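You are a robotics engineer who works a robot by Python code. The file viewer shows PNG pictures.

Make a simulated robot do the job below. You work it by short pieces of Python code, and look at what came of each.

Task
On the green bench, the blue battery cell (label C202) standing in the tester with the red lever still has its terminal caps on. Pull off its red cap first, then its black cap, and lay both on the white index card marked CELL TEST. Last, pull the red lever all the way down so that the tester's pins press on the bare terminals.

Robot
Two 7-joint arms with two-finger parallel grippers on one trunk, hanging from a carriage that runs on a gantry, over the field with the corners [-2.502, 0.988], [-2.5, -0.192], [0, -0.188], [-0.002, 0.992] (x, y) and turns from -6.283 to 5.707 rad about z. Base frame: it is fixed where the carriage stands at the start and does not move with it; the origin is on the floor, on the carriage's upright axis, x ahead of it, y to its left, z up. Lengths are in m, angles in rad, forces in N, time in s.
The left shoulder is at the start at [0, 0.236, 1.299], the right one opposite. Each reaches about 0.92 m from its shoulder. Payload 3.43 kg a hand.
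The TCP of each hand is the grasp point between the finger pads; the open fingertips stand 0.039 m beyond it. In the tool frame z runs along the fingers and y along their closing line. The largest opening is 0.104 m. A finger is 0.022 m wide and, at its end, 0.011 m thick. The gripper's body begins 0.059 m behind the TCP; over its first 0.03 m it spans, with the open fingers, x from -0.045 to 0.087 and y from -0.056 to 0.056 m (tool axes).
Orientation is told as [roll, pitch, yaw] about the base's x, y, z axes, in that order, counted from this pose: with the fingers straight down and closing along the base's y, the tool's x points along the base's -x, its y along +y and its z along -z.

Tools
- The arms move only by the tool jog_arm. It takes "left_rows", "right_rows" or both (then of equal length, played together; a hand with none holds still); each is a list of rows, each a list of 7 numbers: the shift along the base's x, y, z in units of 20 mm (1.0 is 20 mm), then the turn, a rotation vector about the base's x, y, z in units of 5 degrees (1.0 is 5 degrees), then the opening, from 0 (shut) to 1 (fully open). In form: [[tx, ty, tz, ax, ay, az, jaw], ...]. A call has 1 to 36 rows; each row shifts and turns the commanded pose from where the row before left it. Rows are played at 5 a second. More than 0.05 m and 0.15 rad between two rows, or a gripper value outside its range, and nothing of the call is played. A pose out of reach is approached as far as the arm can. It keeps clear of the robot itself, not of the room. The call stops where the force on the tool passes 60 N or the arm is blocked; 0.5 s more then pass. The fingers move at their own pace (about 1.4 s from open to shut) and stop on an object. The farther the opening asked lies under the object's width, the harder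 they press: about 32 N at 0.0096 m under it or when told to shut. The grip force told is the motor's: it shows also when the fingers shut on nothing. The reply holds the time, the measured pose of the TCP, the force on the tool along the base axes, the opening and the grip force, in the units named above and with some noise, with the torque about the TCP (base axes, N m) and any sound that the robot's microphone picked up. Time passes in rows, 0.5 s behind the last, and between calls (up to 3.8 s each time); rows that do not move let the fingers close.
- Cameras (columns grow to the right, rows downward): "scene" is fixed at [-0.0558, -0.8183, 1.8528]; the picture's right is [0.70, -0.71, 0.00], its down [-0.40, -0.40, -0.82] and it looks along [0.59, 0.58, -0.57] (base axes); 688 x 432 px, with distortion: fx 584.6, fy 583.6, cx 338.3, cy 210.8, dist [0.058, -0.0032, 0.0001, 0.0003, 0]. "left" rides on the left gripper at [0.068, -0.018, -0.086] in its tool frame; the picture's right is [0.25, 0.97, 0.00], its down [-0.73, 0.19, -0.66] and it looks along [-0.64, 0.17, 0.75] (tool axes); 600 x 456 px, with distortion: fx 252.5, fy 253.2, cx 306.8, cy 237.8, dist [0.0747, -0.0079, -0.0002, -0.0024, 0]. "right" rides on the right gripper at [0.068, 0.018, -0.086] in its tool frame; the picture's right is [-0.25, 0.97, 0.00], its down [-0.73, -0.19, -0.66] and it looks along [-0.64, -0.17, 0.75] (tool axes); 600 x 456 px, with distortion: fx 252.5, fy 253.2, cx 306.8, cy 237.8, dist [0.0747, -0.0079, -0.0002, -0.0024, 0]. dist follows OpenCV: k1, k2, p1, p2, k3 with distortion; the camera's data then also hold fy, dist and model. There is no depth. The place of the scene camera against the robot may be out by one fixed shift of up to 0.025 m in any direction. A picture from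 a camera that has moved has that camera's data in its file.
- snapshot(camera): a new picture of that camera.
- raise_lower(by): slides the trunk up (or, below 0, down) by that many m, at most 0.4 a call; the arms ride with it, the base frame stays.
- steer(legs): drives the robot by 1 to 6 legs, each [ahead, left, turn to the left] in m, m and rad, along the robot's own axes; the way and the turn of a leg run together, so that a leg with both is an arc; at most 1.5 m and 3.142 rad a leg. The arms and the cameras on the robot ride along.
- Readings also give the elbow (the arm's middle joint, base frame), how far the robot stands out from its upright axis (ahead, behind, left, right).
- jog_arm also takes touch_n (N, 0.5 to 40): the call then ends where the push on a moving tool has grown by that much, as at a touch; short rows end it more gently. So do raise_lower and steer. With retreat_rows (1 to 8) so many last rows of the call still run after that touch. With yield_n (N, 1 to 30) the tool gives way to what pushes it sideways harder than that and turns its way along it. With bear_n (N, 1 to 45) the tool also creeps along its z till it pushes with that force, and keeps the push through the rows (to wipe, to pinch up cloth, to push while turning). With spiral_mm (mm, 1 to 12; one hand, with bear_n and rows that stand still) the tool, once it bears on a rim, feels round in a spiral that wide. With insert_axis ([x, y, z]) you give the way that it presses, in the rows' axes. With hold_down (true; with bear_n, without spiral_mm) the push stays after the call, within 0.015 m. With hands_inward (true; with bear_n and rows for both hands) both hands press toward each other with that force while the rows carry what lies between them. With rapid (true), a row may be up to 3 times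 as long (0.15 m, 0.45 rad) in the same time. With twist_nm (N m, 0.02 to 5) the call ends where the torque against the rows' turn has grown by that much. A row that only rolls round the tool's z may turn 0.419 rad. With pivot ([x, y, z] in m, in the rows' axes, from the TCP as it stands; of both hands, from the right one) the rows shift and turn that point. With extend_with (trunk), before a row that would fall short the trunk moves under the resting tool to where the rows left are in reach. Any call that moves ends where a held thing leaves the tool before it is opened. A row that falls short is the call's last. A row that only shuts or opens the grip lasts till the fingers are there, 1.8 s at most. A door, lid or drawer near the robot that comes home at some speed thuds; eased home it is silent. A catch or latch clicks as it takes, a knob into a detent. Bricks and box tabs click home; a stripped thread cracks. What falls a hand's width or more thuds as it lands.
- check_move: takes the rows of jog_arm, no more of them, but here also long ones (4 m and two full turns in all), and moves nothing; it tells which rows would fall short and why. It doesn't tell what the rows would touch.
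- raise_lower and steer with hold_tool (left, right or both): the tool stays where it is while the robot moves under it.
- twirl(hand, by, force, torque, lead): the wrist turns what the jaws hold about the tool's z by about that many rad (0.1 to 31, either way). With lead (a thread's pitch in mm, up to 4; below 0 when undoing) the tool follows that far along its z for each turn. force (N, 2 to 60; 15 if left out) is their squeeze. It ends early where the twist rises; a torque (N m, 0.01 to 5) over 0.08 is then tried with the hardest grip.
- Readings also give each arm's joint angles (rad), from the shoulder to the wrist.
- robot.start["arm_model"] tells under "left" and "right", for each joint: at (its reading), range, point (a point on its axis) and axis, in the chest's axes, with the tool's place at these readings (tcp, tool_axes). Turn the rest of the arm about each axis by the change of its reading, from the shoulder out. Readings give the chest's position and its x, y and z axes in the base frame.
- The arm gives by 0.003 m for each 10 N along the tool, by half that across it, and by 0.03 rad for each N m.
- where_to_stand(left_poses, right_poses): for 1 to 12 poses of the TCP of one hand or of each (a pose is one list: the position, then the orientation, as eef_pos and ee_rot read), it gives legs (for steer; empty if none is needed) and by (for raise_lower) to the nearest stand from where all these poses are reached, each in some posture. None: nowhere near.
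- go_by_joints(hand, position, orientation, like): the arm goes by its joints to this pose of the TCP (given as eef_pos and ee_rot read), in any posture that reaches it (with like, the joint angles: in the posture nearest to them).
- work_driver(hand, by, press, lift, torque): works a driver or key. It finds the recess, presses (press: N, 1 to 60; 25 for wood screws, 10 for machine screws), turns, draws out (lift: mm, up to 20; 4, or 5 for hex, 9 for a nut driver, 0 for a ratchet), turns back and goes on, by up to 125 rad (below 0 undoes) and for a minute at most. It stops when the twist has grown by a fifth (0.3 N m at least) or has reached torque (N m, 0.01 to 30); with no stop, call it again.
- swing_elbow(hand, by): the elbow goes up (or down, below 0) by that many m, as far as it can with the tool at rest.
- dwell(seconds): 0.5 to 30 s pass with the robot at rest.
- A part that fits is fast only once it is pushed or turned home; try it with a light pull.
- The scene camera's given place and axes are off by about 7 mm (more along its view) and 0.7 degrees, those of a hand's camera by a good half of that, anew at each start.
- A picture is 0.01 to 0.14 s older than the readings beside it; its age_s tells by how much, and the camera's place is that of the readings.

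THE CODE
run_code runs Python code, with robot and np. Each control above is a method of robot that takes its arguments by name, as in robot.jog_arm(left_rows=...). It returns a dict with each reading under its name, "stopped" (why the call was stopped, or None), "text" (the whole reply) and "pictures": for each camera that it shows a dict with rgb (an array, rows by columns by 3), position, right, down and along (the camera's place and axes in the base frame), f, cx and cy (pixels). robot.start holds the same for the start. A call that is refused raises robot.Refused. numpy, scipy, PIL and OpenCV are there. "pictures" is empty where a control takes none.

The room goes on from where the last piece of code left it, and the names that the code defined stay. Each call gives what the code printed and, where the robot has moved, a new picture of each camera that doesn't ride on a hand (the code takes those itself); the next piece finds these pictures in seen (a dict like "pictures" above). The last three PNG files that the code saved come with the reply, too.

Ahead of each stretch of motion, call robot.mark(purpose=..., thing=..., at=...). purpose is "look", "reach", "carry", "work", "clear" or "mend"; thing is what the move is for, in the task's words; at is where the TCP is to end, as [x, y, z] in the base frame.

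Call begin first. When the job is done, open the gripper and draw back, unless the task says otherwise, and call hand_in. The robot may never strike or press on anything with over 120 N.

Request:
begin()

```text
The code runs in /workdir/runs/start0.
t: 0.0
left_eef_pos: [0.3954, 0.0784, 0.9995]
left_ee_rot: [0.0, 0.0, 0.0]
left_contact_force: [-0.2, -0.4, -0.2]
left_ft_torque: [0.01, 0.02, 0.01]
left_grip_width: 0.1042
left_finger_force: 0.1
left_joint angles: [-0.379, -0.593, 1.559, 1.004, 1.052, -2.587, 1.433]
left_elbow: [0.0627, 0.2118, 1.1012]
right_eef_pos: [0.3814, -0.2847, 1.0001]
right_ee_rot: [-0.001, 0.001, 0.0]
right_contact_force: [0.0, -0.5, -0.8]
right_ft_torque: [0.04, 0.01, 0.0]
right_grip_width: 0.1041
right_finger_force: 0.1
right_joint angles: [0.127, -0.651, 1.353, 1.36, 1.847, 2.861, 1.719]
right_elbow: [0.0342, -0.2396, 1.0728]
trunk travel left (down, up): [-0.312, 0.328]
robot x, y, heading: [0.0001, -0.0031, 0.0]
stands out: [0.449, 0.177, 0.345, 0.351]
chest position: [0.0001, -0.0002, 1.2993]
chest axes: [[1.0, 0.0, 0.0], [0.0, 1.0, 0.0], [0.0, 0.0, 1.0]]
at 0 s; pictures: scene
```

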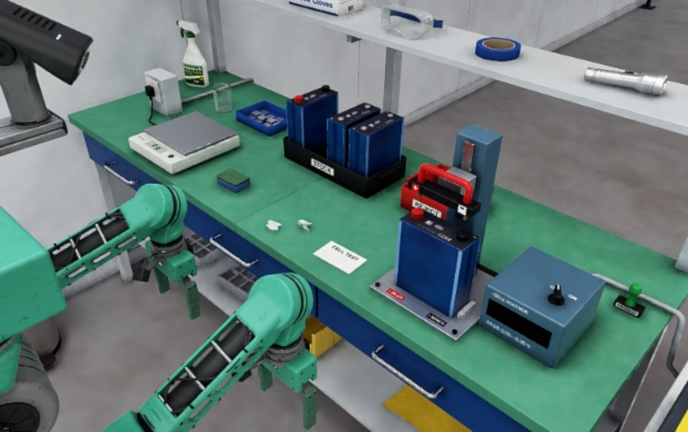

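```python
from PIL import Image
import cv2
print(robot.start.keys())
print(robot.start['arm_model'])
for k,v in robot.start['pictures'].items(): print(k,{a:b for a,b in v.items() if a!='rgb'})
S=robot.snapshot(camera='scene')['pictures']['scene']
L=robot.snapshot(camera='left')['pictures']['left']
R=robot.snapshot(camera='right')['pictures']['right']
def up(p,name,box=None,s=2):
    im=Image.fromarray(p['rgb'])
    if box: im=im.crop(box)
    im=im.resize((int(im.width*s),int(im.height*s)),Image.LANCZOS); im.save(name)
up(S,'s.png',(300,100,560,360),4)
up(L,'l.png');up(R,'r.png')
for p in (L,R): print({a:b for a,b in p.items() if a!='rgb'})
```

```text
dict_keys(['stopped', 'text', 't', 'left_eef_pos', 'left_ee_rot', 'left_contact_force', 'left_ft_torque', 'left_grip_width', 'left_finger_force', 'left_joint angles', 'left_elbow', 'right_eef_pos', 'right_ee_rot', 'right_contact_force', 'right_ft_torque', 'right_grip_width', 'right_finger_force', 'right_joint angles', 'right_elbow', 'trunk travel left (down, up)', 'robot x, y, heading', 'stands out', 'chest position', 'chest axes', 'pictures', 'arm_model'])
{'left': {'at': [-0.37943, -0.59376, 1.5591, 1.00304, 1.05313, -2.58658, 1.43257], 'range': [[-1.8675, 1.8675], [-1.15192, 2.16421], [-0.45379, 1.65806], [0.03491, 2.56563], [-2.86234, 2.86234], [-2.86234, 2.86234], [-3.00197, 3.00197]], 'point': [[0.0, 0.2359, 0.1028], [0.0, 0.2359, 0.0], [-0.084, 0.2694, -0.134], [0.0593, 0.2123, -0.1952], [0.176, 0.1657, -0.1831], [0.3953, 0.0782, -0.0839], [0.3953, 0.0782, -0.1539]], 'axis': [[0.0, 0.0, 1.0], [-0.3705, -0.9288, 0.0], [-0.3705, -0.9288, 0.0], [-0.3705, -0.9288, 0.0], [-0.8564, 0.3416, -0.3873], [-0.8577, -0.1192, 0.5001], [-0.0001, 0.0002, 1.0]], 'slides': [False, False, False, False, False, False, False], 'tcp': [0.3953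, 0.0782, -0.2984], 'tool_axes': [[-1.0, 0.0001, -0.0001], [0.0001, 1.0, -0.0002], [0.0001, -0.0002, -1.0]]}, 'right': {'at': [0.12741, -0.65171, 1.35211, 1.35979, 1.84708, 2.8599, 1.71967], 'range': [[-1.8675, 1.8675], [-1.15192, 2.16421], [-0.45379, 1.65806], [0.03491, 2.56563], [-2.86234, 2.86234], [-2.86234, 2.86234], [-3.00197, 3.00197]], 'point': [[0.0, -0.2359, 0.1028], [0.0, -0.2359, 0.0], [-0.0973, -0.2234, -0.1285], [0.0346, -0.2403, -0.228], [0.1575, -0.2561, -0.2044], [0.3817, -0.2848, -0.084], [0.3817, -0.2848, -0.154]], 'axis': [[0.0, 0.0, -1.0], [-0.1271, -0.9919, 0.0], [-0.1271, -0.9919, 0.0], [-0.1271, -0.9919, 0.0], [0.8754, -0.1122, 0.4702], [0.8564, 0.1284, -0.5001], [0.0001, 0.0, -1.0]], 'slides': [False, False, False, False, False, False, False], 'tcp': [0.3817, -0.2848, -0.2985], 'tool_axes': [[-1.0, 0.0001, -0.0001], [0.0001, 1.0, 0.0], [0.0001, 0.0, -1.0]]}}
scene {'position': array([-0.0558, -0.8183,  1.8528]), 'right': array([ 0.7002, -0.7139,  0.    ]), 'down': array([-0.4044, -0.3966, -0.8241]), 'along': array([ 0.5883,  0.577 , -0.5665]), 'f': 584.6, 'cx': 338.3, 'cy': 210.8, 'fy': 583.6, 'dist': array([ 0.058 , -0.0032,  0.0001,  0.0003,  0.    ]), 'model': 'radial', 'age_s': 0.078}
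right {'position': array([ 0.3128, -0.2668,  1.0872]), 'right': array([ 2.536e-01,  9.673e-01, -2.000e-04]), 'down': array([ 0.7294, -0.1911,  0.6569]), 'along': array([ 0.6353, -0.1668, -0.754 ]), 'f': 252.5, 'cx': 306.8, 'cy': 237.8, 'fy': 253.2, 'dist': array([ 0.0747, -0.0079, -0.0002, -0.0024,  0.    ]), 'model': 'radial', 'age_s': 0.037}
left {'position': array([0.329 , 0.0607, 1.0861]), 'right': array([-2.535e-01,  9.673e-01,  1.000e-04]), 'down': array([0.7291, 0.1911, 0.6573]), 'along': array([ 0.6358,  0.1667, -0.7537]), 'f': 252.5, 'cx': 306.8, 'cy': 237.8, 'fy': 253.2, 'dist': array([ 0.0747, -0.0079, -0.0002, -0.0024,  0.    ]), 'model': 'radial', 'age_s': 0.052}
{'position': array([0.329 , 0.0607, 1.0861]), 'right': array([-2.535e-01,  9.673e-01,  1.000e-04]), 'down': array([0.7291, 0.1911, 0.6573]), 'along': array([ 0.6358,  0.1667, -0.7537]), 'f': 252.5, 'cx': 306.8, 'cy': 237.8, 'fy': 253.2, 'dist': array([ 0.0747, -0.0079, -0.0002, -0.0024,  0.    ]), 'model': 'radial', 'age_s': 0.052}
{'position': array([ 0.3128, -0.2668,  1.0872]), 'right': array([ 2.536e-01,  9.673e-01, -2.000e-04]), 'down': array([ 0.7294, -0.1911,  0.6569]), 'along': array([ 0.6353, -0.1668, -0.754 ]), 'f': 252.5, 'cx': 306.8, 'cy': 237.8, 'fy': 253.2, 'dist': array([ 0.0747, -0.0079, -0.0002, -0.0024,  0.    ]), 'model': 'radial', 'age_s': 0.037}
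at 0 s; pictures: s.png, l.png, r.png
```

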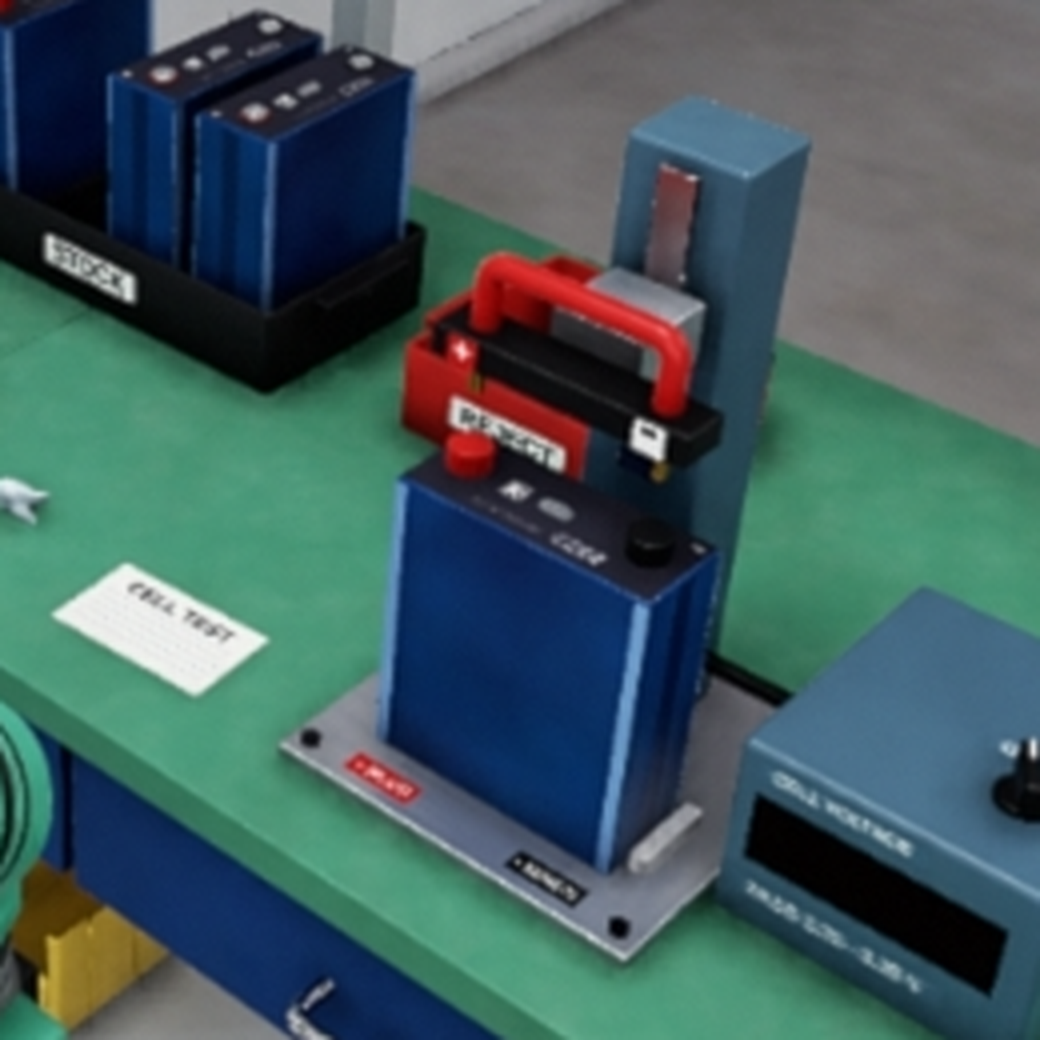

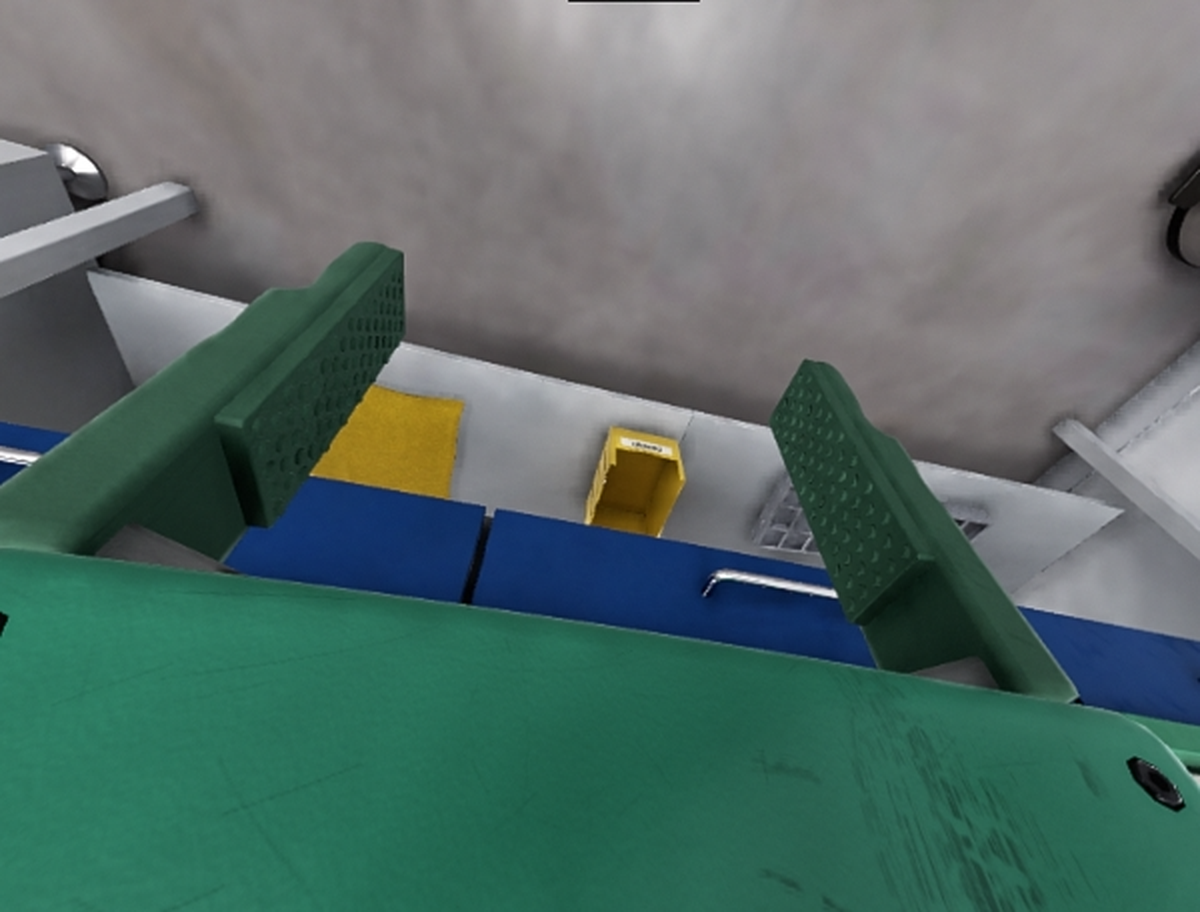

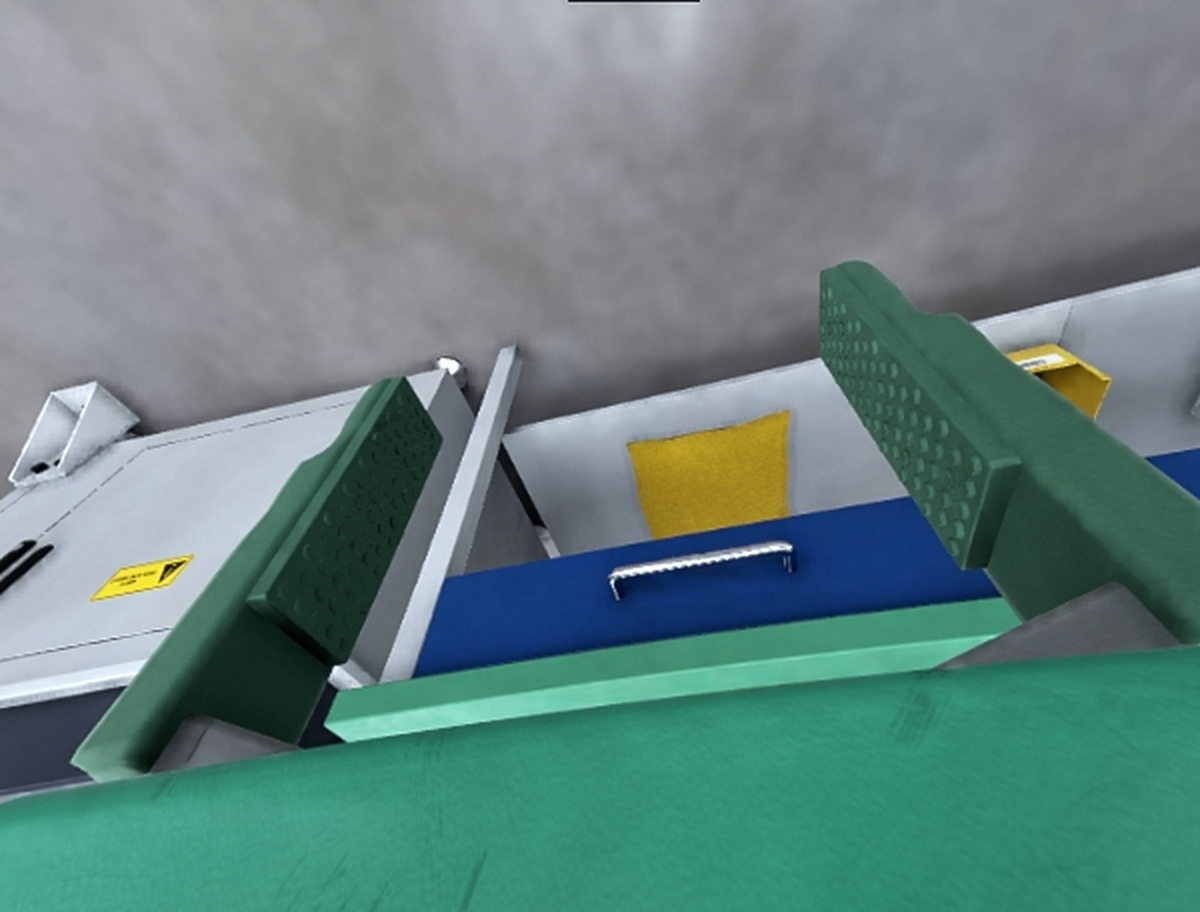

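```python
def Kd(p): return np.array([[p['f'],0,p['cx']],[0,p['fy'],p['cy']],[0,0,1]]),np.array(p['dist'],float)
def Rc(p): return np.array([p['right'],p['down'],p['along']]).T
def ray(p,u,v):
    K,d=Kd(p); x=cv2.undistortPoints(np.array([[[u,v]]],float),K,d)[0,0]
    r=Rc(p)@np.array([x[0],x[1],1]); return np.array(p['position']),r/np.linalg.norm(r)
def proj(p,X):
    K,d=Kd(p); X=np.atleast_2d(np.array(X,float)); c=(X-p['position'])@Rc(p)
    return cv2.projectPoints(c,np.zeros(3),np.zeros(3),K,d)[0][:,0]
def onp(p,u,v,val,ax=2):
    o,r=ray(p,u,v); return o+r*(val-o[ax])/r[ax]
def tri(*obs):
    A=np.zeros((3,3));b=np.zeros(3)
    for p,u,v in obs:
        o,r=ray(p,u,v);M=np.eye(3)-np.outer(r,r);A+=M;b+=M@o
    X=np.linalg.solve(A,b)
    return X,[np.round(proj(p,X)[0]-[u,v],1) for p,u,v in obs]
def avg(cam,n=6):
    ps=[robot.snapshot(camera=cam)['pictures'][cam] for i in range(n)]
    p=dict(ps[-1]); p['rgb']=np.mean([q['rgb'] for q in ps],0).astype(np.uint8)
    for k in ('position','right','down','along'): p[k]=np.mean([q[k] for q in ps],0)
    return p
np.set_printoptions(precision=4,suppress=True)
S=avg('scene',8)
up(S,'s.png',(380,110,520,270),7)
up(S,'s2.png',(300,230,500,410),5)
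up(S,'s3.png',None,2)
print(tri((S,373,355),(R,396,273.5)),tri((S,434,397),(R,306,289)))
for z in (0.8,0.85,0.88,0.9,0.92):
    print(z,onp(S,300,270,z),onp(S,450,360,z),onp(S,69,116,z),onp(R,162.5,361,z),onp(R,492,319,z))
```

```text
(array([ 0.6869, -0.2041,  0.7819]), [array([-0.5, -2.3]), array([-2.7, -2. ])]) (array([ 0.702 , -0.3747,  0.7703]), [array([ 0.1, -3. ]), array([-2.1, -2.7])])
0.8 [0.7564 0.1268 0.8   ] [ 0.7834 -0.3561  0.8   ] [0.7555 1.5215 0.8   ] [ 0.852  -0.7734  0.8   ] [ 0.8548 -0.0277  0.8   ]
0.85 [0.7178 0.0819 0.85  ] [ 0.7435 -0.3781  0.85  ] [0.717  1.4104 0.85  ] [ 0.7581 -0.6852  0.85  ] [ 0.7605 -0.0693  0.85  ]
0.88 [0.6947 0.055  0.88  ] [ 0.7196 -0.3912  0.88  ] [0.6938 1.3437 0.88  ] [ 0.7018 -0.6323  0.88  ] [ 0.7038 -0.0943  0.88  ]
0.9 [0.6793 0.037  0.9   ] [ 0.7037 -0.4     0.9   ] [0.6784 1.2993 0.9   ] [ 0.6642 -0.597   0.9   ] [ 0.6661 -0.111   0.9   ]
0.92 [0.6638 0.0191 0.92  ] [ 0.6878 -0.4088  0.92  ] [0.663  1.2548 0.92  ] [ 0.6267 -0.5617  0.92  ] [ 0.6284 -0.1276  0.92  ]
at 0 s; pictures: s.png, s2.png, s3.png
```

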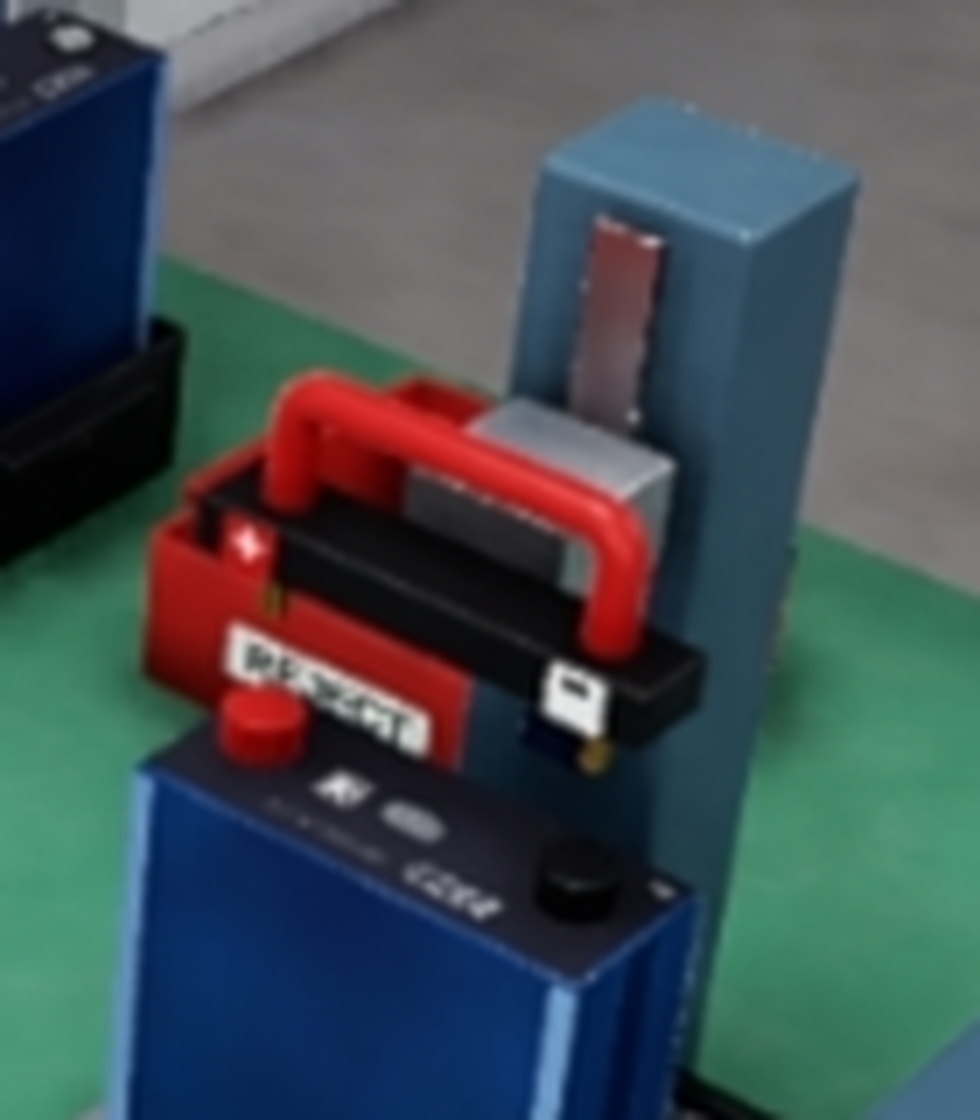

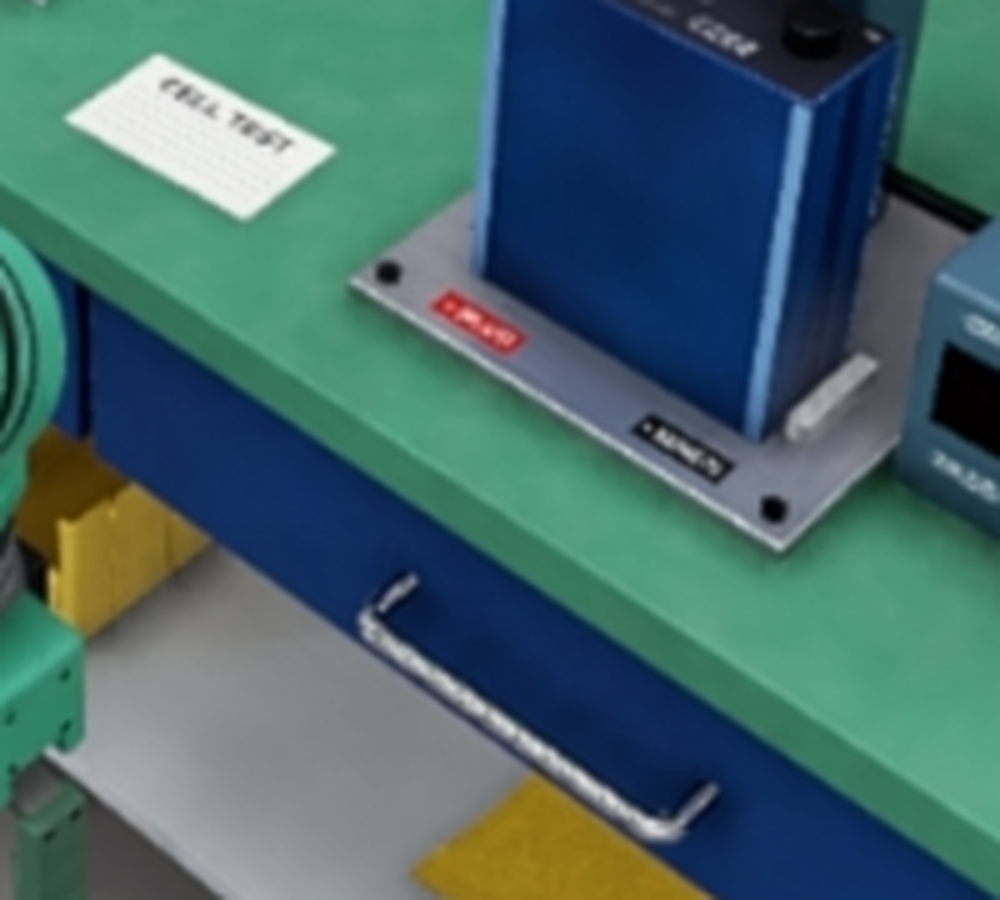

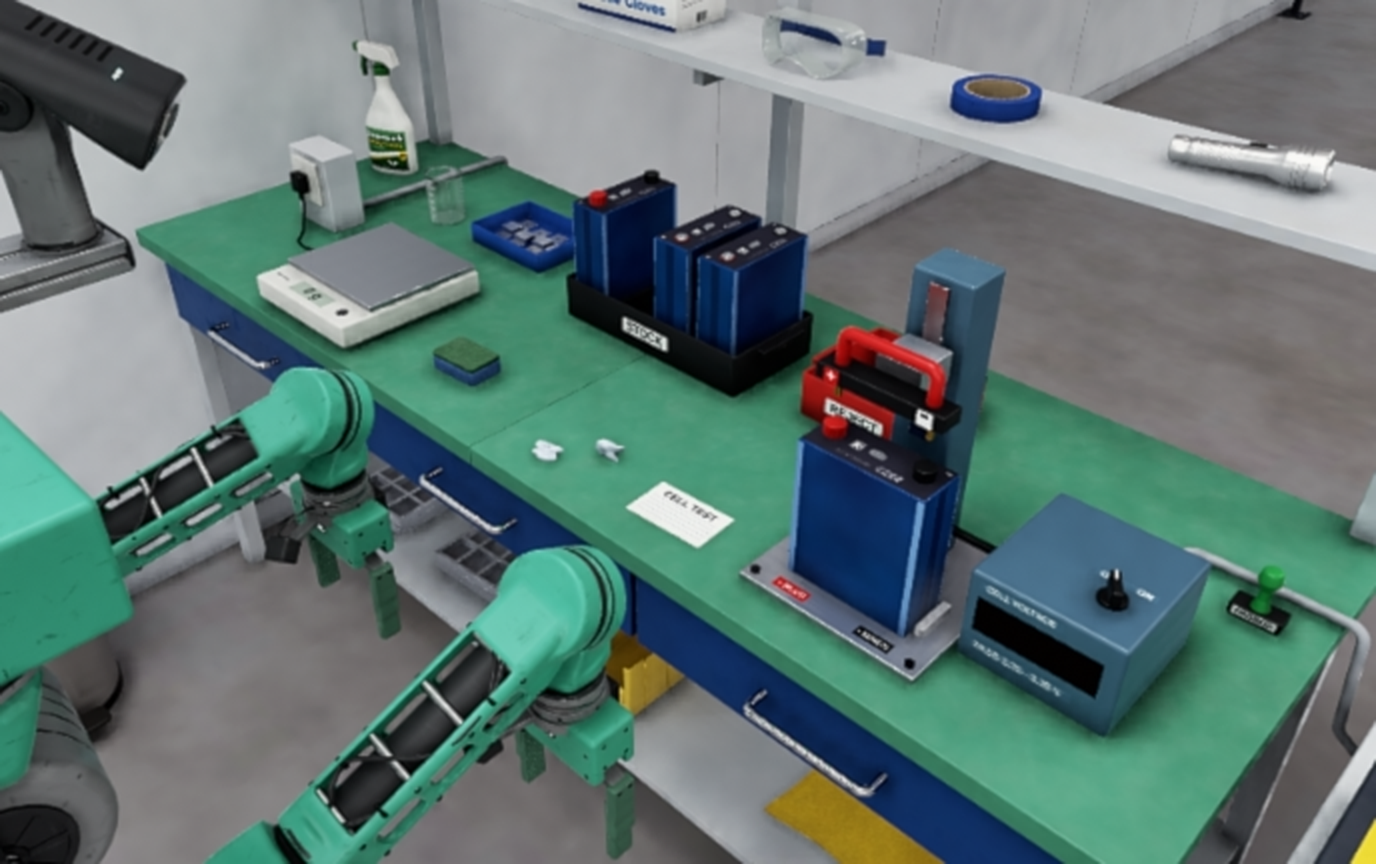

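```python
def a(u,v): return (380+u/7-.5,110+v/7-.5)
def b(u,v): return (300+u/5-.5,230+v/5-.5)
for zb in (0.88,0.89,0.9):
    print('zb',zb,'edge',onp(S,*b(0,182),zb),onp(S,*b(1000,835),zb))
zb=0.89
card=[onp(S,*b(*q),zb) for q in [(66,118),(158,54),(337,150),(246,220)]];print(np.array(card),np.mean(card,0))
print('plate',onp(S,*b(350,282),zb+.008),onp(S,*b(780,548),zb+.008))
c1=onp(S,*b(478,275),zb+.008);c2=onp(S,*b(758,442),zb+.008);print('cell bottom',c1,c2)
t1=onp(S,*a(140,770),c1[0],0);t2=onp(S,*a(570,985),c2[0],0);print('cell top',t1,t2)
zt=(t1[2]+t2[2])/2
t3=onp(S,*a(700,895),zt);print(t3)
xm=(t2[0]+t3[0])/2
for n,q in dict(redtop=(263,708),redbot=(261,745),blktop=(579,865),blkbot=(575,900),pinR=(273,612),pinB=(592,768),hl=(290,500),hr=(612,645),htl=(315,390),htr=(620,515),barR=(670,680),barRb=(665,728)).items(): print(n,onp(S,*a(*q),xm,0))
```

```text
zb 0.88 edge [0.7048 0.068  0.88  ] [ 0.712  -0.5153  0.88  ]
zb 0.89 edge [0.697  0.0588 0.89  ] [ 0.7041 -0.5185  0.89  ]
zb 0.9 edge [0.6892 0.0497 0.9   ] [ 0.6963 -0.5216  0.9   ]
[[ 0.7565  0.0727  0.89  ]
 [ 0.8296  0.0774  0.89  ]
 [ 0.8366 -0.0468  0.89  ]
 [ 0.7635 -0.0514  0.89  ]] [0.7966 0.013  0.89  ]
plate [ 0.7587 -0.1254  0.898 ] [ 0.7619 -0.3734  0.898 ]
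cell bottom [ 0.8062 -0.1664  0.898 ] [ 0.8082 -0.3292  0.898 ]
cell top [ 0.8062 -0.1655  1.0917] [ 0.8082 -0.3286  1.0932]
[ 0.874  -0.3307  1.0925]
redtop [ 0.8411 -0.1863  1.1088]
redbot [ 0.8411 -0.1868  1.0945]
blktop [ 0.8411 -0.3069  1.109 ]
blkbot [ 0.8411 -0.3073  1.0959]
pinR [ 0.8411 -0.1867  1.1458]
pinB [ 0.8411 -0.3064  1.1448]
hl [ 0.8411 -0.1891  1.1883]
hr [ 0.8411 -0.3069  1.1892]
htl [ 0.8411 -0.1944  1.2297]
htr [ 0.8411 -0.3032  1.2323]
barR [ 0.8411 -0.3272  1.1864]
barRb [ 0.8411 -0.3281  1.1699]
at 0 s; pictures: none, as the robot has not moved
```

```python
from scipy.spatial.transform import Rotation as Rot, Slerp
R0=np.diag([-1.,1,-1])
def E(r,p,y): return Rot.from_euler('xyz',[r,p,y],degrees=True)
cur=dict(p=np.array(robot.start['right_eef_pos']),R=Rot.from_euler('xyz',robot.start['right_ee_rot']),g=1.0)
def longrows(ws):
    p,Rr=cur['p'],cur['R'];rows=[]
    for q,Rq in ws:
        q=np.array(q);rows.append([*((q-p)/.02),*(np.degrees((Rq*Rr.inv()).as_rotvec())/5),.5]);p,Rr=q,Rq
    return [[float(x) for x in r] for r in rows]
G=E(0,-52,0)
for yaw in (0,15):
    Gc=E(0,-52,yaw)
    ws=[((.62,-.2,1.14),G),((.82,-.187,1.12),G),((.74,-.187,1.14),G),((.72,-.03,1.08),Gc),((.77,.035,.915),Gc),((.72,-.03,1.1),Gc),((.72,-.307,1.13),G),((.82,-.307,1.12),G)]
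    print(robot.check_move(right_rows=longrows(ws))['text'])
for s in (90,-90):
    H=E(0,-80,0)*Rot.from_euler('z',s,degrees=True)
    ws=[((.62,-.2,1.14),G),((.72,-.247,1.23),H),((.82,-.247,1.23),H),((.82,-.247,1.17),H)]
    print(s,robot.check_move(right_rows=longrows(ws))['text'])
print(robot.where_to_stand(right_poses=[[.77,.035,.915,0,np.radians(-52),0],[.82,-.307,1.12,0,np.radians(-52),0]])['text'])
```

```text
right hand would fall short: row 4, 5, 6, 8 (row 4: joint 7 at its end (1 is at the shoulder); short by 0.032 m and 0.0 rad; another posture of the arm reaches the last pose; with extend_with the robot looks for a place from which the rows are in reach)
right hand would fall short: row 5, 6, 8 (row 5: joint 5, 7 at its end (1 is at the shoulder); short by 0.048 m and 0.0 rad; another posture of the arm reaches the last pose; with extend_with the robot looks for a place from which the rows are in reach)
90 right hand would fall short: row 2, 3, 4 (row 2: joint 5 at its end (1 is at the shoulder); short by 0.003 m and 0.035 rad; another posture of the arm reaches the last pose; with extend_with the robot looks for a place from which the rows are in reach)
-90 right hand would fall short: row 2, 3, 4 (row 2: joint 7 at its end (1 is at the shoulder); short by 0.111 m and 1.274 rad; another posture of the arm reaches the last pose; with extend_with the robot looks for a place from which the rows are in reach)
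legs: [[0.0, 0.0, 0.524]]
by: -0.1
at 0 s; pictures: scene
```

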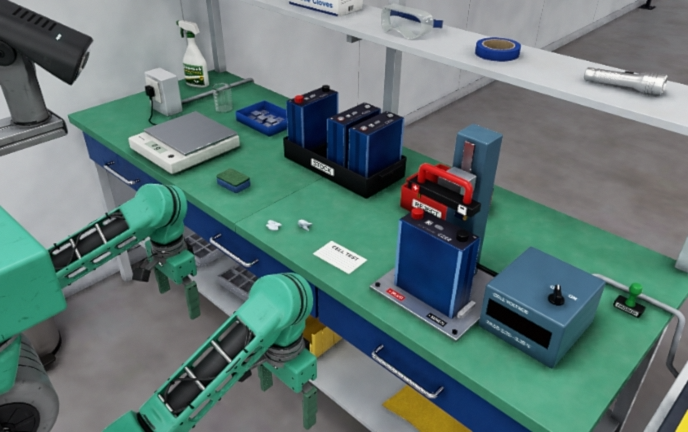

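```python
M=robot.start['arm_model']['right']
P=np.array(M['point']);A=np.array(M['axis']);A/=np.linalg.norm(A,axis=1)[:,None];q0=np.array(M['at']);lim=np.array(M['range'])
def fk(q,cz=1.2993,hd=0):
    Rr=Rot.from_euler('z',hd).as_matrix();t=np.array([0,0,cz]);ps=[];ax=[]
    for i in range(7):
        ps.append(Rr@P[i]+t);ax.append(Rr@A[i])
        Ri=Rot.from_rotvec(A[i]*(q[i]-q0[i])).as_matrix()
        t=t+Rr@(P[i]-Ri@P[i]);Rr=Rr@Ri
    return Rr@np.array(M['tcp'])+t,Rr,np.array(ps),np.array(ax)
def ik(q,p,Rt,cz,hd):
    q=q.copy()
    for it in range(40):
        x,Rr,ps,ax=fk(q,cz,hd)
        e=np.r_[p-x,.3*Rot.from_matrix(Rt.as_matrix()@Rr.T).as_rotvec()]
        if np.linalg.norm(e)<1e-4:break
        J=np.r_[np.cross(ax,x-ps).T,.3*ax.T]
        dq=J.T@np.linalg.solve(J@J.T+1e-4*np.eye(6),e)
        blk=((q<=lim[:,0]+1e-6)&(dq<0))|((q>=lim[:,1]-1e-6)&(dq>0))
        if blk.any():
            J[:,blk]=0;dq=J.T@np.linalg.solve(J@J.T+1e-4*np.eye(6),e)
        q=np.clip(q+dq,lim[:,0],lim[:,1])
    return q,np.linalg.norm(e)
def sim(ws,cz,hd,q=None):
    q=q0.copy() if q is None else np.array(q);p,Rr,_,_=fk(q,cz,hd);Rr=Rot.from_matrix(Rr)
    for w,Rw in ws:
        w=np.array(w);em=0
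        for s in np.linspace(0,1,16)[1:]:
            q,e=ik(q,p+(w-p)*s,Rot.from_rotvec((Rw*Rr.inv()).as_rotvec()*s)*Rr,cz,hd);em=max(em,e)
        p,Rr=w,Rw;print('  ',w,np.round(q,2),round(em,3))
H=E(0,-75,0)*Rot.from_euler('z',90,degrees=True)
for dz,hd in ((-.1,0),(-.2,0),(-.25,0),(-.1,.5),(-.2,.3)):
    print(dz,hd);Gc=E(0,-50,15)
    sim([((.62,-.2,1.14),G),((.82,-.187,1.12),G),((.72,-.03,1.08),Gc),((.77,.025,.915),Gc),((.72,-.307,1.13),G),((.82,-.307,1.12),G),((.72,-.247,1.23),H),((.82,-.247,1.23),H),((.82,-.247,1.17),H)],1.2993+dz,hd)
```

```text
-0.1 0
   [ 0.62 -0.2   1.14] [-0.08  0.28  0.72  1.51  2.44  1.97  2.54] 0.0
   [ 0.82  -0.187  1.12 ] [-0.08  1.01  0.29  0.76  2.69  1.37  2.83] 0.0
   [ 0.72 -0.03  1.08] [-0.28  0.63  0.46  1.1   2.66  1.57  2.69] 0.0
   [0.77  0.025 0.915] [-0.34  0.81  0.16  0.77  2.79  1.02  2.98] 0.0
   [ 0.72  -0.307  1.13 ] [0.13 0.6  0.54 1.18 2.73 1.7  2.53] 0.0
   [ 0.82  -0.307  1.12 ] [0.11 1.03 0.28 0.75 2.85 1.36 2.65] 0.0
   [ 0.72  -0.247  1.23 ] [0.02 0.51 0.62 1.31 2.79 1.33 1.18] 0.0
   [ 0.82  -0.247  1.23 ] [0.02 0.99 0.15 1.12 2.86 1.11 1.25] 0.0
   [ 0.82  -0.247  1.17 ] [ 0.01  1.05 -0.23  1.37  2.86  1.04  1.29] 0.004
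-0.2 0
   [ 0.62 -0.2   1.14] [-0.08  0.51  0.82  1.33  2.31  2.18  2.41] 0.0
   [ 0.82  -0.187  1.12 ] [-0.08  1.25  0.26  0.64  2.65  1.48  2.78] 0.0
   [ 0.72 -0.03  1.08] [-0.28  0.82  0.51  0.99  2.59  1.75  2.62] 0.0
   [0.77  0.025 0.915] [-0.34  0.86  0.25  0.83  2.72  1.25  2.88] 0.0
   [ 0.72  -0.307  1.13 ] [0.13 0.82 0.58 1.04 2.65 1.86 2.47] 0.0
   [ 0.82  -0.307  1.12 ] [0.11 1.27 0.25 0.62 2.81 1.47 2.62] 0.0
   [ 0.72  -0.247  1.23 ] [0.02 0.74 0.66 1.15 2.73 1.49 1.13] 0.0
   [ 0.82  -0.247  1.23 ] [0.02 1.12 0.41 0.77 2.84 1.17 1.23] 0.0
   [ 0.82  -0.247  1.17 ] [0.02 0.96 0.42 0.87 2.86 1.12 1.25] 0.0
-0.25 0
   [ 0.62 -0.2   1.14] [-0.08  0.64  0.86  1.21  2.26  2.26  2.36] 0.0
   [ 0.82  -0.187  1.12 ] [-0.08  1.43  0.21  0.53  2.65  1.49  2.77] 0.0
   [ 0.72 -0.03  1.08] [-0.28  0.94  0.52  0.91  2.56  1.81  2.59] 0.0
   [0.77  0.025 0.915] [-0.34  0.91  0.28  0.81  2.69  1.35  2.84] 0.0
   [ 0.72  -0.307  1.13 ] [0.13 0.95 0.58 0.94 2.62 1.92 2.44] 0.0
   [ 0.82  -0.307  1.12 ] [0.11 1.44 0.19 0.51 2.8  1.48 2.62] 0.0
   [ 0.72  -0.247  1.23 ] [0.02 0.88 0.68 1.04 2.71 1.54 1.11] 0.0
   [ 0.82  -0.247  1.23 ] [0.02 1.28 0.38 0.66 2.84 1.19 1.23] 0.0
   [ 0.82  -0.247  1.17 ] [0.02 1.09 0.42 0.79 2.85 1.16 1.24] 0.0
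-0.1 0.5
   [ 0.62 -0.2   1.14] [ 0.48 -0.06  0.87  1.86  2.35  2.2   2.38] 0.0
   [ 0.82  -0.187  1.12 ] [0.46 0.52 0.57 1.25 2.59 1.72 2.64] 0.0
   [ 0.72 -0.03  1.08] [0.21 0.22 0.65 1.52 2.54 1.84 2.58] 0.0
   [0.77  0.025 0.915] [0.14 0.27 0.39 1.32 2.69 1.31 2.88] 0.0
   [ 0.72  -0.307  1.13 ] [0.72 0.25 0.72 1.53 2.68 1.96 2.37] 0.0
   [ 0.82  -0.307  1.12 ] [0.68 0.55 0.56 1.21 2.77 1.71 2.48] 0.0
   [ 0.72  -0.247  1.23 ] [0.6  0.18 0.78 1.67 2.78 1.57 1.06] 0.0
   [ 0.82  -0.247  1.23 ] [0.58 0.47 0.65 1.34 2.84 1.36 1.13] 0.0
   [ 0.82  -0.247  1.17 ] [0.58 0.55 0.2  1.66 2.86 1.31 1.15] 0.0
-0.2 0.3
   [ 0.62 -0.2   1.14] [0.23 0.29 1.   1.49 2.19 2.38 2.27] 0.0
   [ 0.82  -0.187  1.12 ] [0.23 0.89 0.52 0.95 2.55 1.75 2.65] 0.0
   [ 0.72 -0.03  1.08] [-0.    0.56  0.68  1.23  2.47  1.95  2.53] 0.0
   [0.77  0.025 0.915] [-0.07  0.53  0.43  1.14  2.64  1.45  2.82] 0.0
   [ 0.72  -0.307  1.13 ] [0.47 0.59 0.74 1.25 2.58 2.07 2.35] 0.0
   [ 0.82  -0.307  1.12 ] [0.44 0.91 0.51 0.93 2.71 1.75 2.5 ] 0.0
   [ 0.72  -0.247  1.23 ] [0.35 0.53 0.82 1.35 2.69 1.66 1.05] 0.0
   [ 0.82  -0.247  1.23 ] [0.34 0.83 0.62 1.03 2.79 1.39 1.15] 0.0
   [ 0.82  -0.247  1.17 ] [0.34 0.68 0.61 1.13 2.82 1.32 1.17] 0.0
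at 0 s; pictures: none, as the robot has not moved
```

```python
def upd(r,show=True):
    cur['p']=np.array(r['right_eef_pos']);cur['R']=Rot.from_euler('xyz',r['right_ee_rot']);cur['r']=r
    if show:
        print('stopped:',r['stopped'])
        print('\n'.join(l for l in r['text'].split('\n') if not l.startswith(('left_','stands','chest axes','trunk'))))
    return r
robot.mark(purpose='reach',thing='red cap',at=[.82,-.187,1.12])
upd(robot.steer(legs=[[0,0,.45]]),False)
upd(robot.raise_lower(by=-.17))
Gc=E(0,-50,15)
ws=[((.62,-.2,1.14),G),((.83,-.187,1.12),G),((.74,-.187,1.14),G),((.72,-.03,1.08),Gc),((.78,.035,.905),Gc),((.72,-.03,1.1),Gc),((.72,-.307,1.13),G),((.83,-.307,1.12),G),((.72,-.247,1.23),H),((.83,-.247,1.23),H),((.83,-.247,1.17),H)]
print(robot.check_move(right_rows=longrows(ws))['text'])
```

```text
stopped: None
t: 4.4
right_eef_pos: [0.4681, -0.0916, 0.8313]
right_ee_rot: [-0.001, 0.002, 0.447]
right_contact_force: [0.3, 0.1, 0.3]
right_ft_torque: [0.02, 0.01, -0.01]
right_grip_width: 0.1041
right_finger_force: 0.2
right_joint angles: [0.127, -0.635, 1.321, 1.377, 1.84, 2.869, 1.712]
right_elbow: [0.1364, -0.2024, 0.9031]
robot x, y, heading: [-0.0014, 0.0004, 0.44]
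chest position: [-0.0001, 0.0002, 1.1324]
every row is in reach
at 4 s; pictures: scene
```

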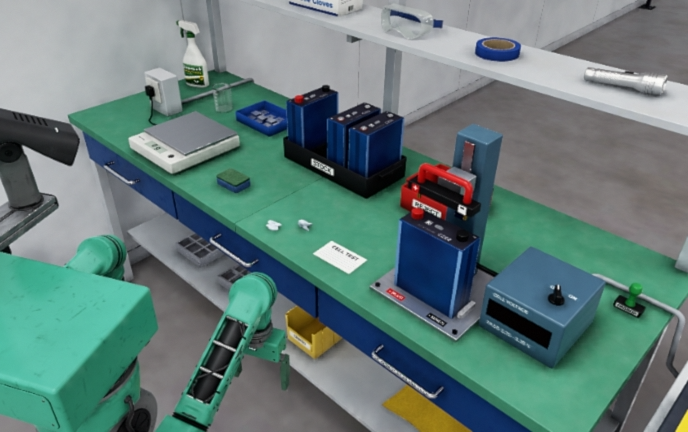

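```python
from scipy.interpolate import PchipInterpolator
def path(ws,g=None,step=.035,astep=.11,gwin=(0,1),nmin=3):
    ps=[cur['p']]+[np.array(w[0],float) for w in ws];Rs=[cur['R']]+[w[1] for w in ws]
    d=[max(np.linalg.norm(ps[i+1]-ps[i])/step,(Rs[i+1]*Rs[i].inv()).magnitude()/astep,1e-3) for i in range(len(ws))]
    s=np.r_[0,np.cumsum(d)];f=PchipInterpolator(s,np.array(ps));sl=Slerp(s,Rot.concatenate(Rs))
    n=min(36,max(nmin,int(np.ceil(s[-1]))+2))
    w=np.ones(n);w[[0,-1]]=.35
    if n>4:w[[1,-2]]=.7
    u=np.r_[0,np.cumsum(w)/w.sum()].clip(0,1);t=np.minimum(u*s[-1],s[-1])
    X=f(t);Q=sl(t);g0=cur['g'];g=g0 if g is None else g
    return [[float(x) for x in [*((X[i+1]-X[i])/.02),*(np.degrees((Q[i+1]*Q[i].inv()).as_rotvec())/5),g0+(g-g0)*np.clip((u[i+1]-gwin[0])/(gwin[1]-gwin[0]),0,1)]] for i in range(n)]
def go(ws,g=None,step=.035,astep=.11,gwin=(0,1),nmin=3,show=True,**kw):
    rows=path(ws,g,step,astep,gwin,nmin);r=robot.jog_arm(right_rows=rows,**kw);cur['g']=rows[-1][6];return upd(r,show)
def upr(p,name,box=None,s=2):
    q=dict(rgb=np.ascontiguousarray(p['rgb'][::-1,::-1]));up(q,name,box,s)
def rr(u,v,box=(0,0),s=2): # pixel in rotated crop -> raw pixel
    return (599-(box[0]+u/s-.5),455-(box[1]+v/s-.5))
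go([((.63,-.16,1.13),G)],g=.5)
R1=avg('right',4);upr(R1,'r.png')
```

```text
stopped: None
t: 7.5
right_eef_pos: [0.628, -0.1612, 1.1291]
right_ee_rot: [-0.001, -0.912, 0.002]
right_contact_force: [-0.4, 0.4, 1.1]
right_ft_torque: [-0.01, 0.02, -0.02]
right_grip_width: 0.0508
right_finger_force: 0.1
right_joint angles: [0.304, 0.18, 0.864, 1.721, 2.142, 2.36, 2.313]
right_elbow: [0.2902, -0.1849, 0.923]
right joints allow a turn about the tool's z of: [0.698, -5.585]
robot x, y, heading: [-0.0014, 0.0004, 0.44]
chest position: [-0.0001, 0.0002, 1.1324]
at 8 s; pictures: scene, r.png
```

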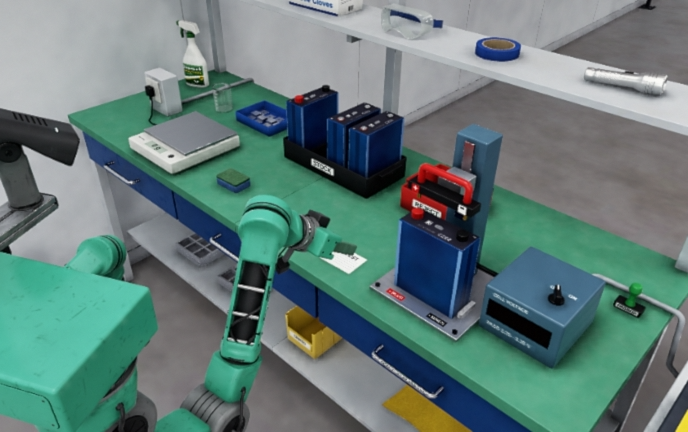

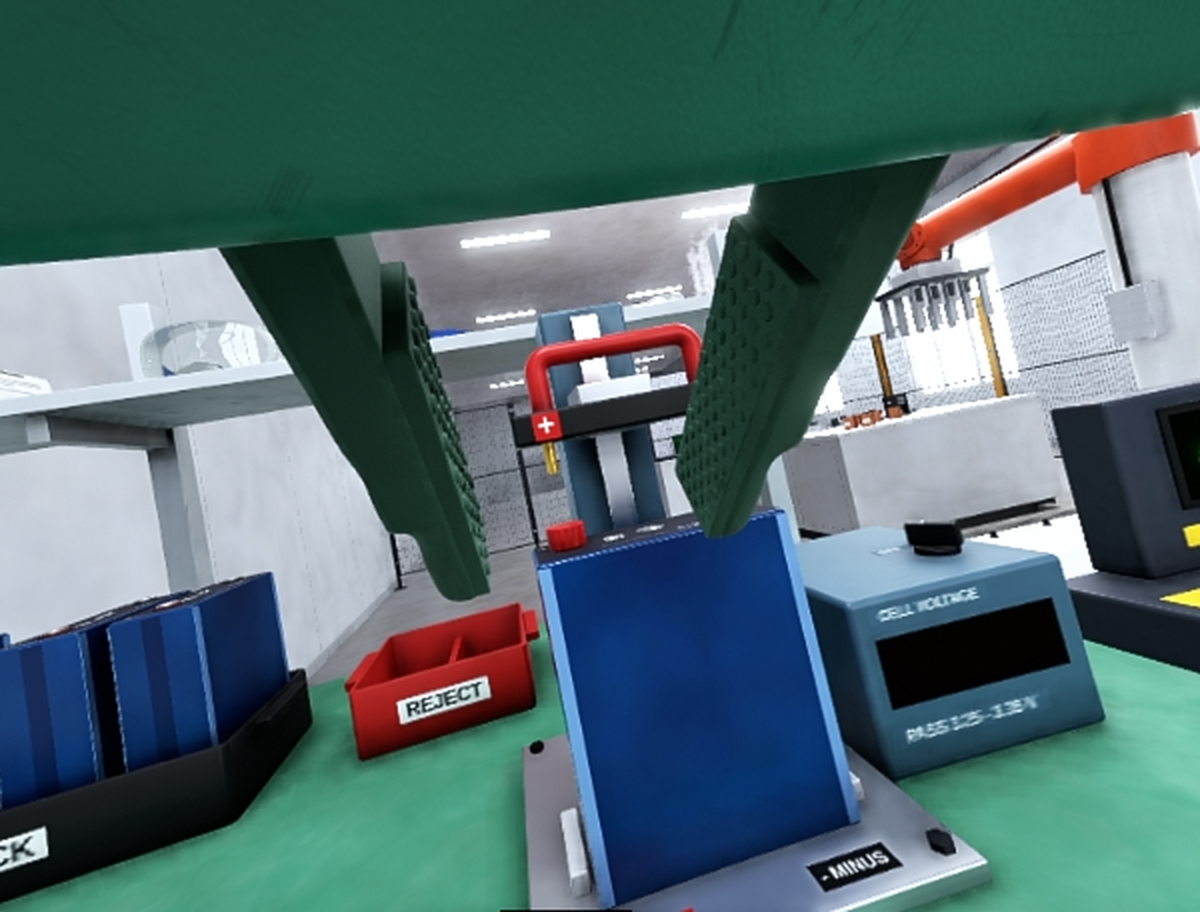

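```python
for n,(s_,r_) in dict(redtop=(a(263,708),(565,525)),pin=(a(273,612),(553,474)),tl=(a(140,770),(537,566)),tr=(a(572,985),(786,511)),br=(b(760,442),(860,821)),plate=(b(780,545),(988,860)),bolt=(b(773,508),(940,838)),plus=(a(247,547),(546,425))).items():
    print(n,tri((S,*s_),(R1,*rr(*r_))))
upr(R1,'r.png',(240,140,420,300),6)
```

```text
redtop (array([ 0.862 , -0.1734,  1.0887]), [array([0.5, 1.4]), array([1.9, 1.5])])
pin (array([ 0.8652, -0.1721,  1.124 ]), [array([0.7, 1.5]), array([2.2, 1.5])])
tl (array([ 0.8275, -0.1502,  1.0717]), [array([0.2, 0.6]), array([1. , 0.7])])
tr (array([ 0.8328, -0.3158,  1.0695]), [array([0.1, 1.1]), array([1.4, 1.1])])
br (array([ 0.8323, -0.3169,  0.8748]), [array([ 0.2, -0.7]), array([-1.2, -1.8])])
plate (array([ 0.7893, -0.359 ,  0.8717]), [array([ 0.5, -1. ]), array([-2.5, -3.1])])
bolt (array([ 0.8027, -0.3454,  0.8762]), [array([ 0.5, -1.3]), array([-2.8, -3.6])])
plus (array([ 0.8482, -0.1721,  1.1566]), [array([0.9, 1.5]), array([2.5, 1.6])])
at 8 s; pictures: r.png
```

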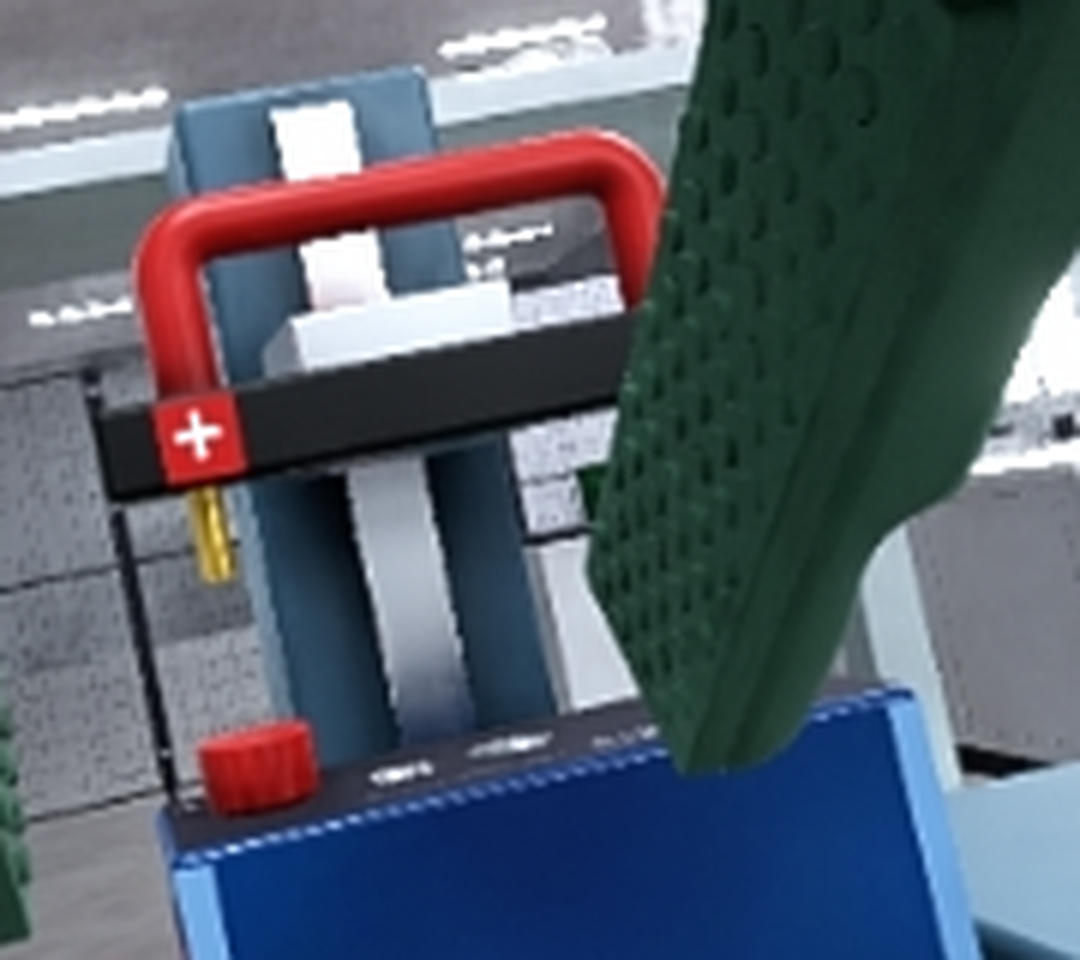

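```python
robot.mark(purpose='reach',thing='red cap',at=[.838,-.173,1.107])
go([((.775,-.173,1.115),G)],g=.45)
R2=avg('right',4);upr(R2,'r.png');upr(R2,'r2.png',(220,160,420,340),5)
S2=avg('scene',4);up(S2,'s.png',(340,140,500,280),6)
```

```text
stopped: None
t: 9.4
right_eef_pos: [0.7768, -0.1731, 1.1143]
right_ee_rot: [-0.002, -0.907, 0.002]
right_contact_force: [-0.3, -0.1, 0.2]
right_ft_torque: [-0.01, -0.05, 0.0]
right_grip_width: 0.0476
right_finger_force: 0.1
right_joint angles: [0.368, 0.588, 0.571, 1.344, 2.443, 1.951, 2.55]
right_elbow: [0.3562, -0.1933, 0.9671]
right joints allow a turn about the tool's z of: [0.349, -5.585]
robot x, y, heading: [-0.0014, 0.0004, 0.44]
chest position: [-0.0002, 0.0003, 1.1324]
at 9 s; pictures: scene, r.png, r2.png, s.png
```

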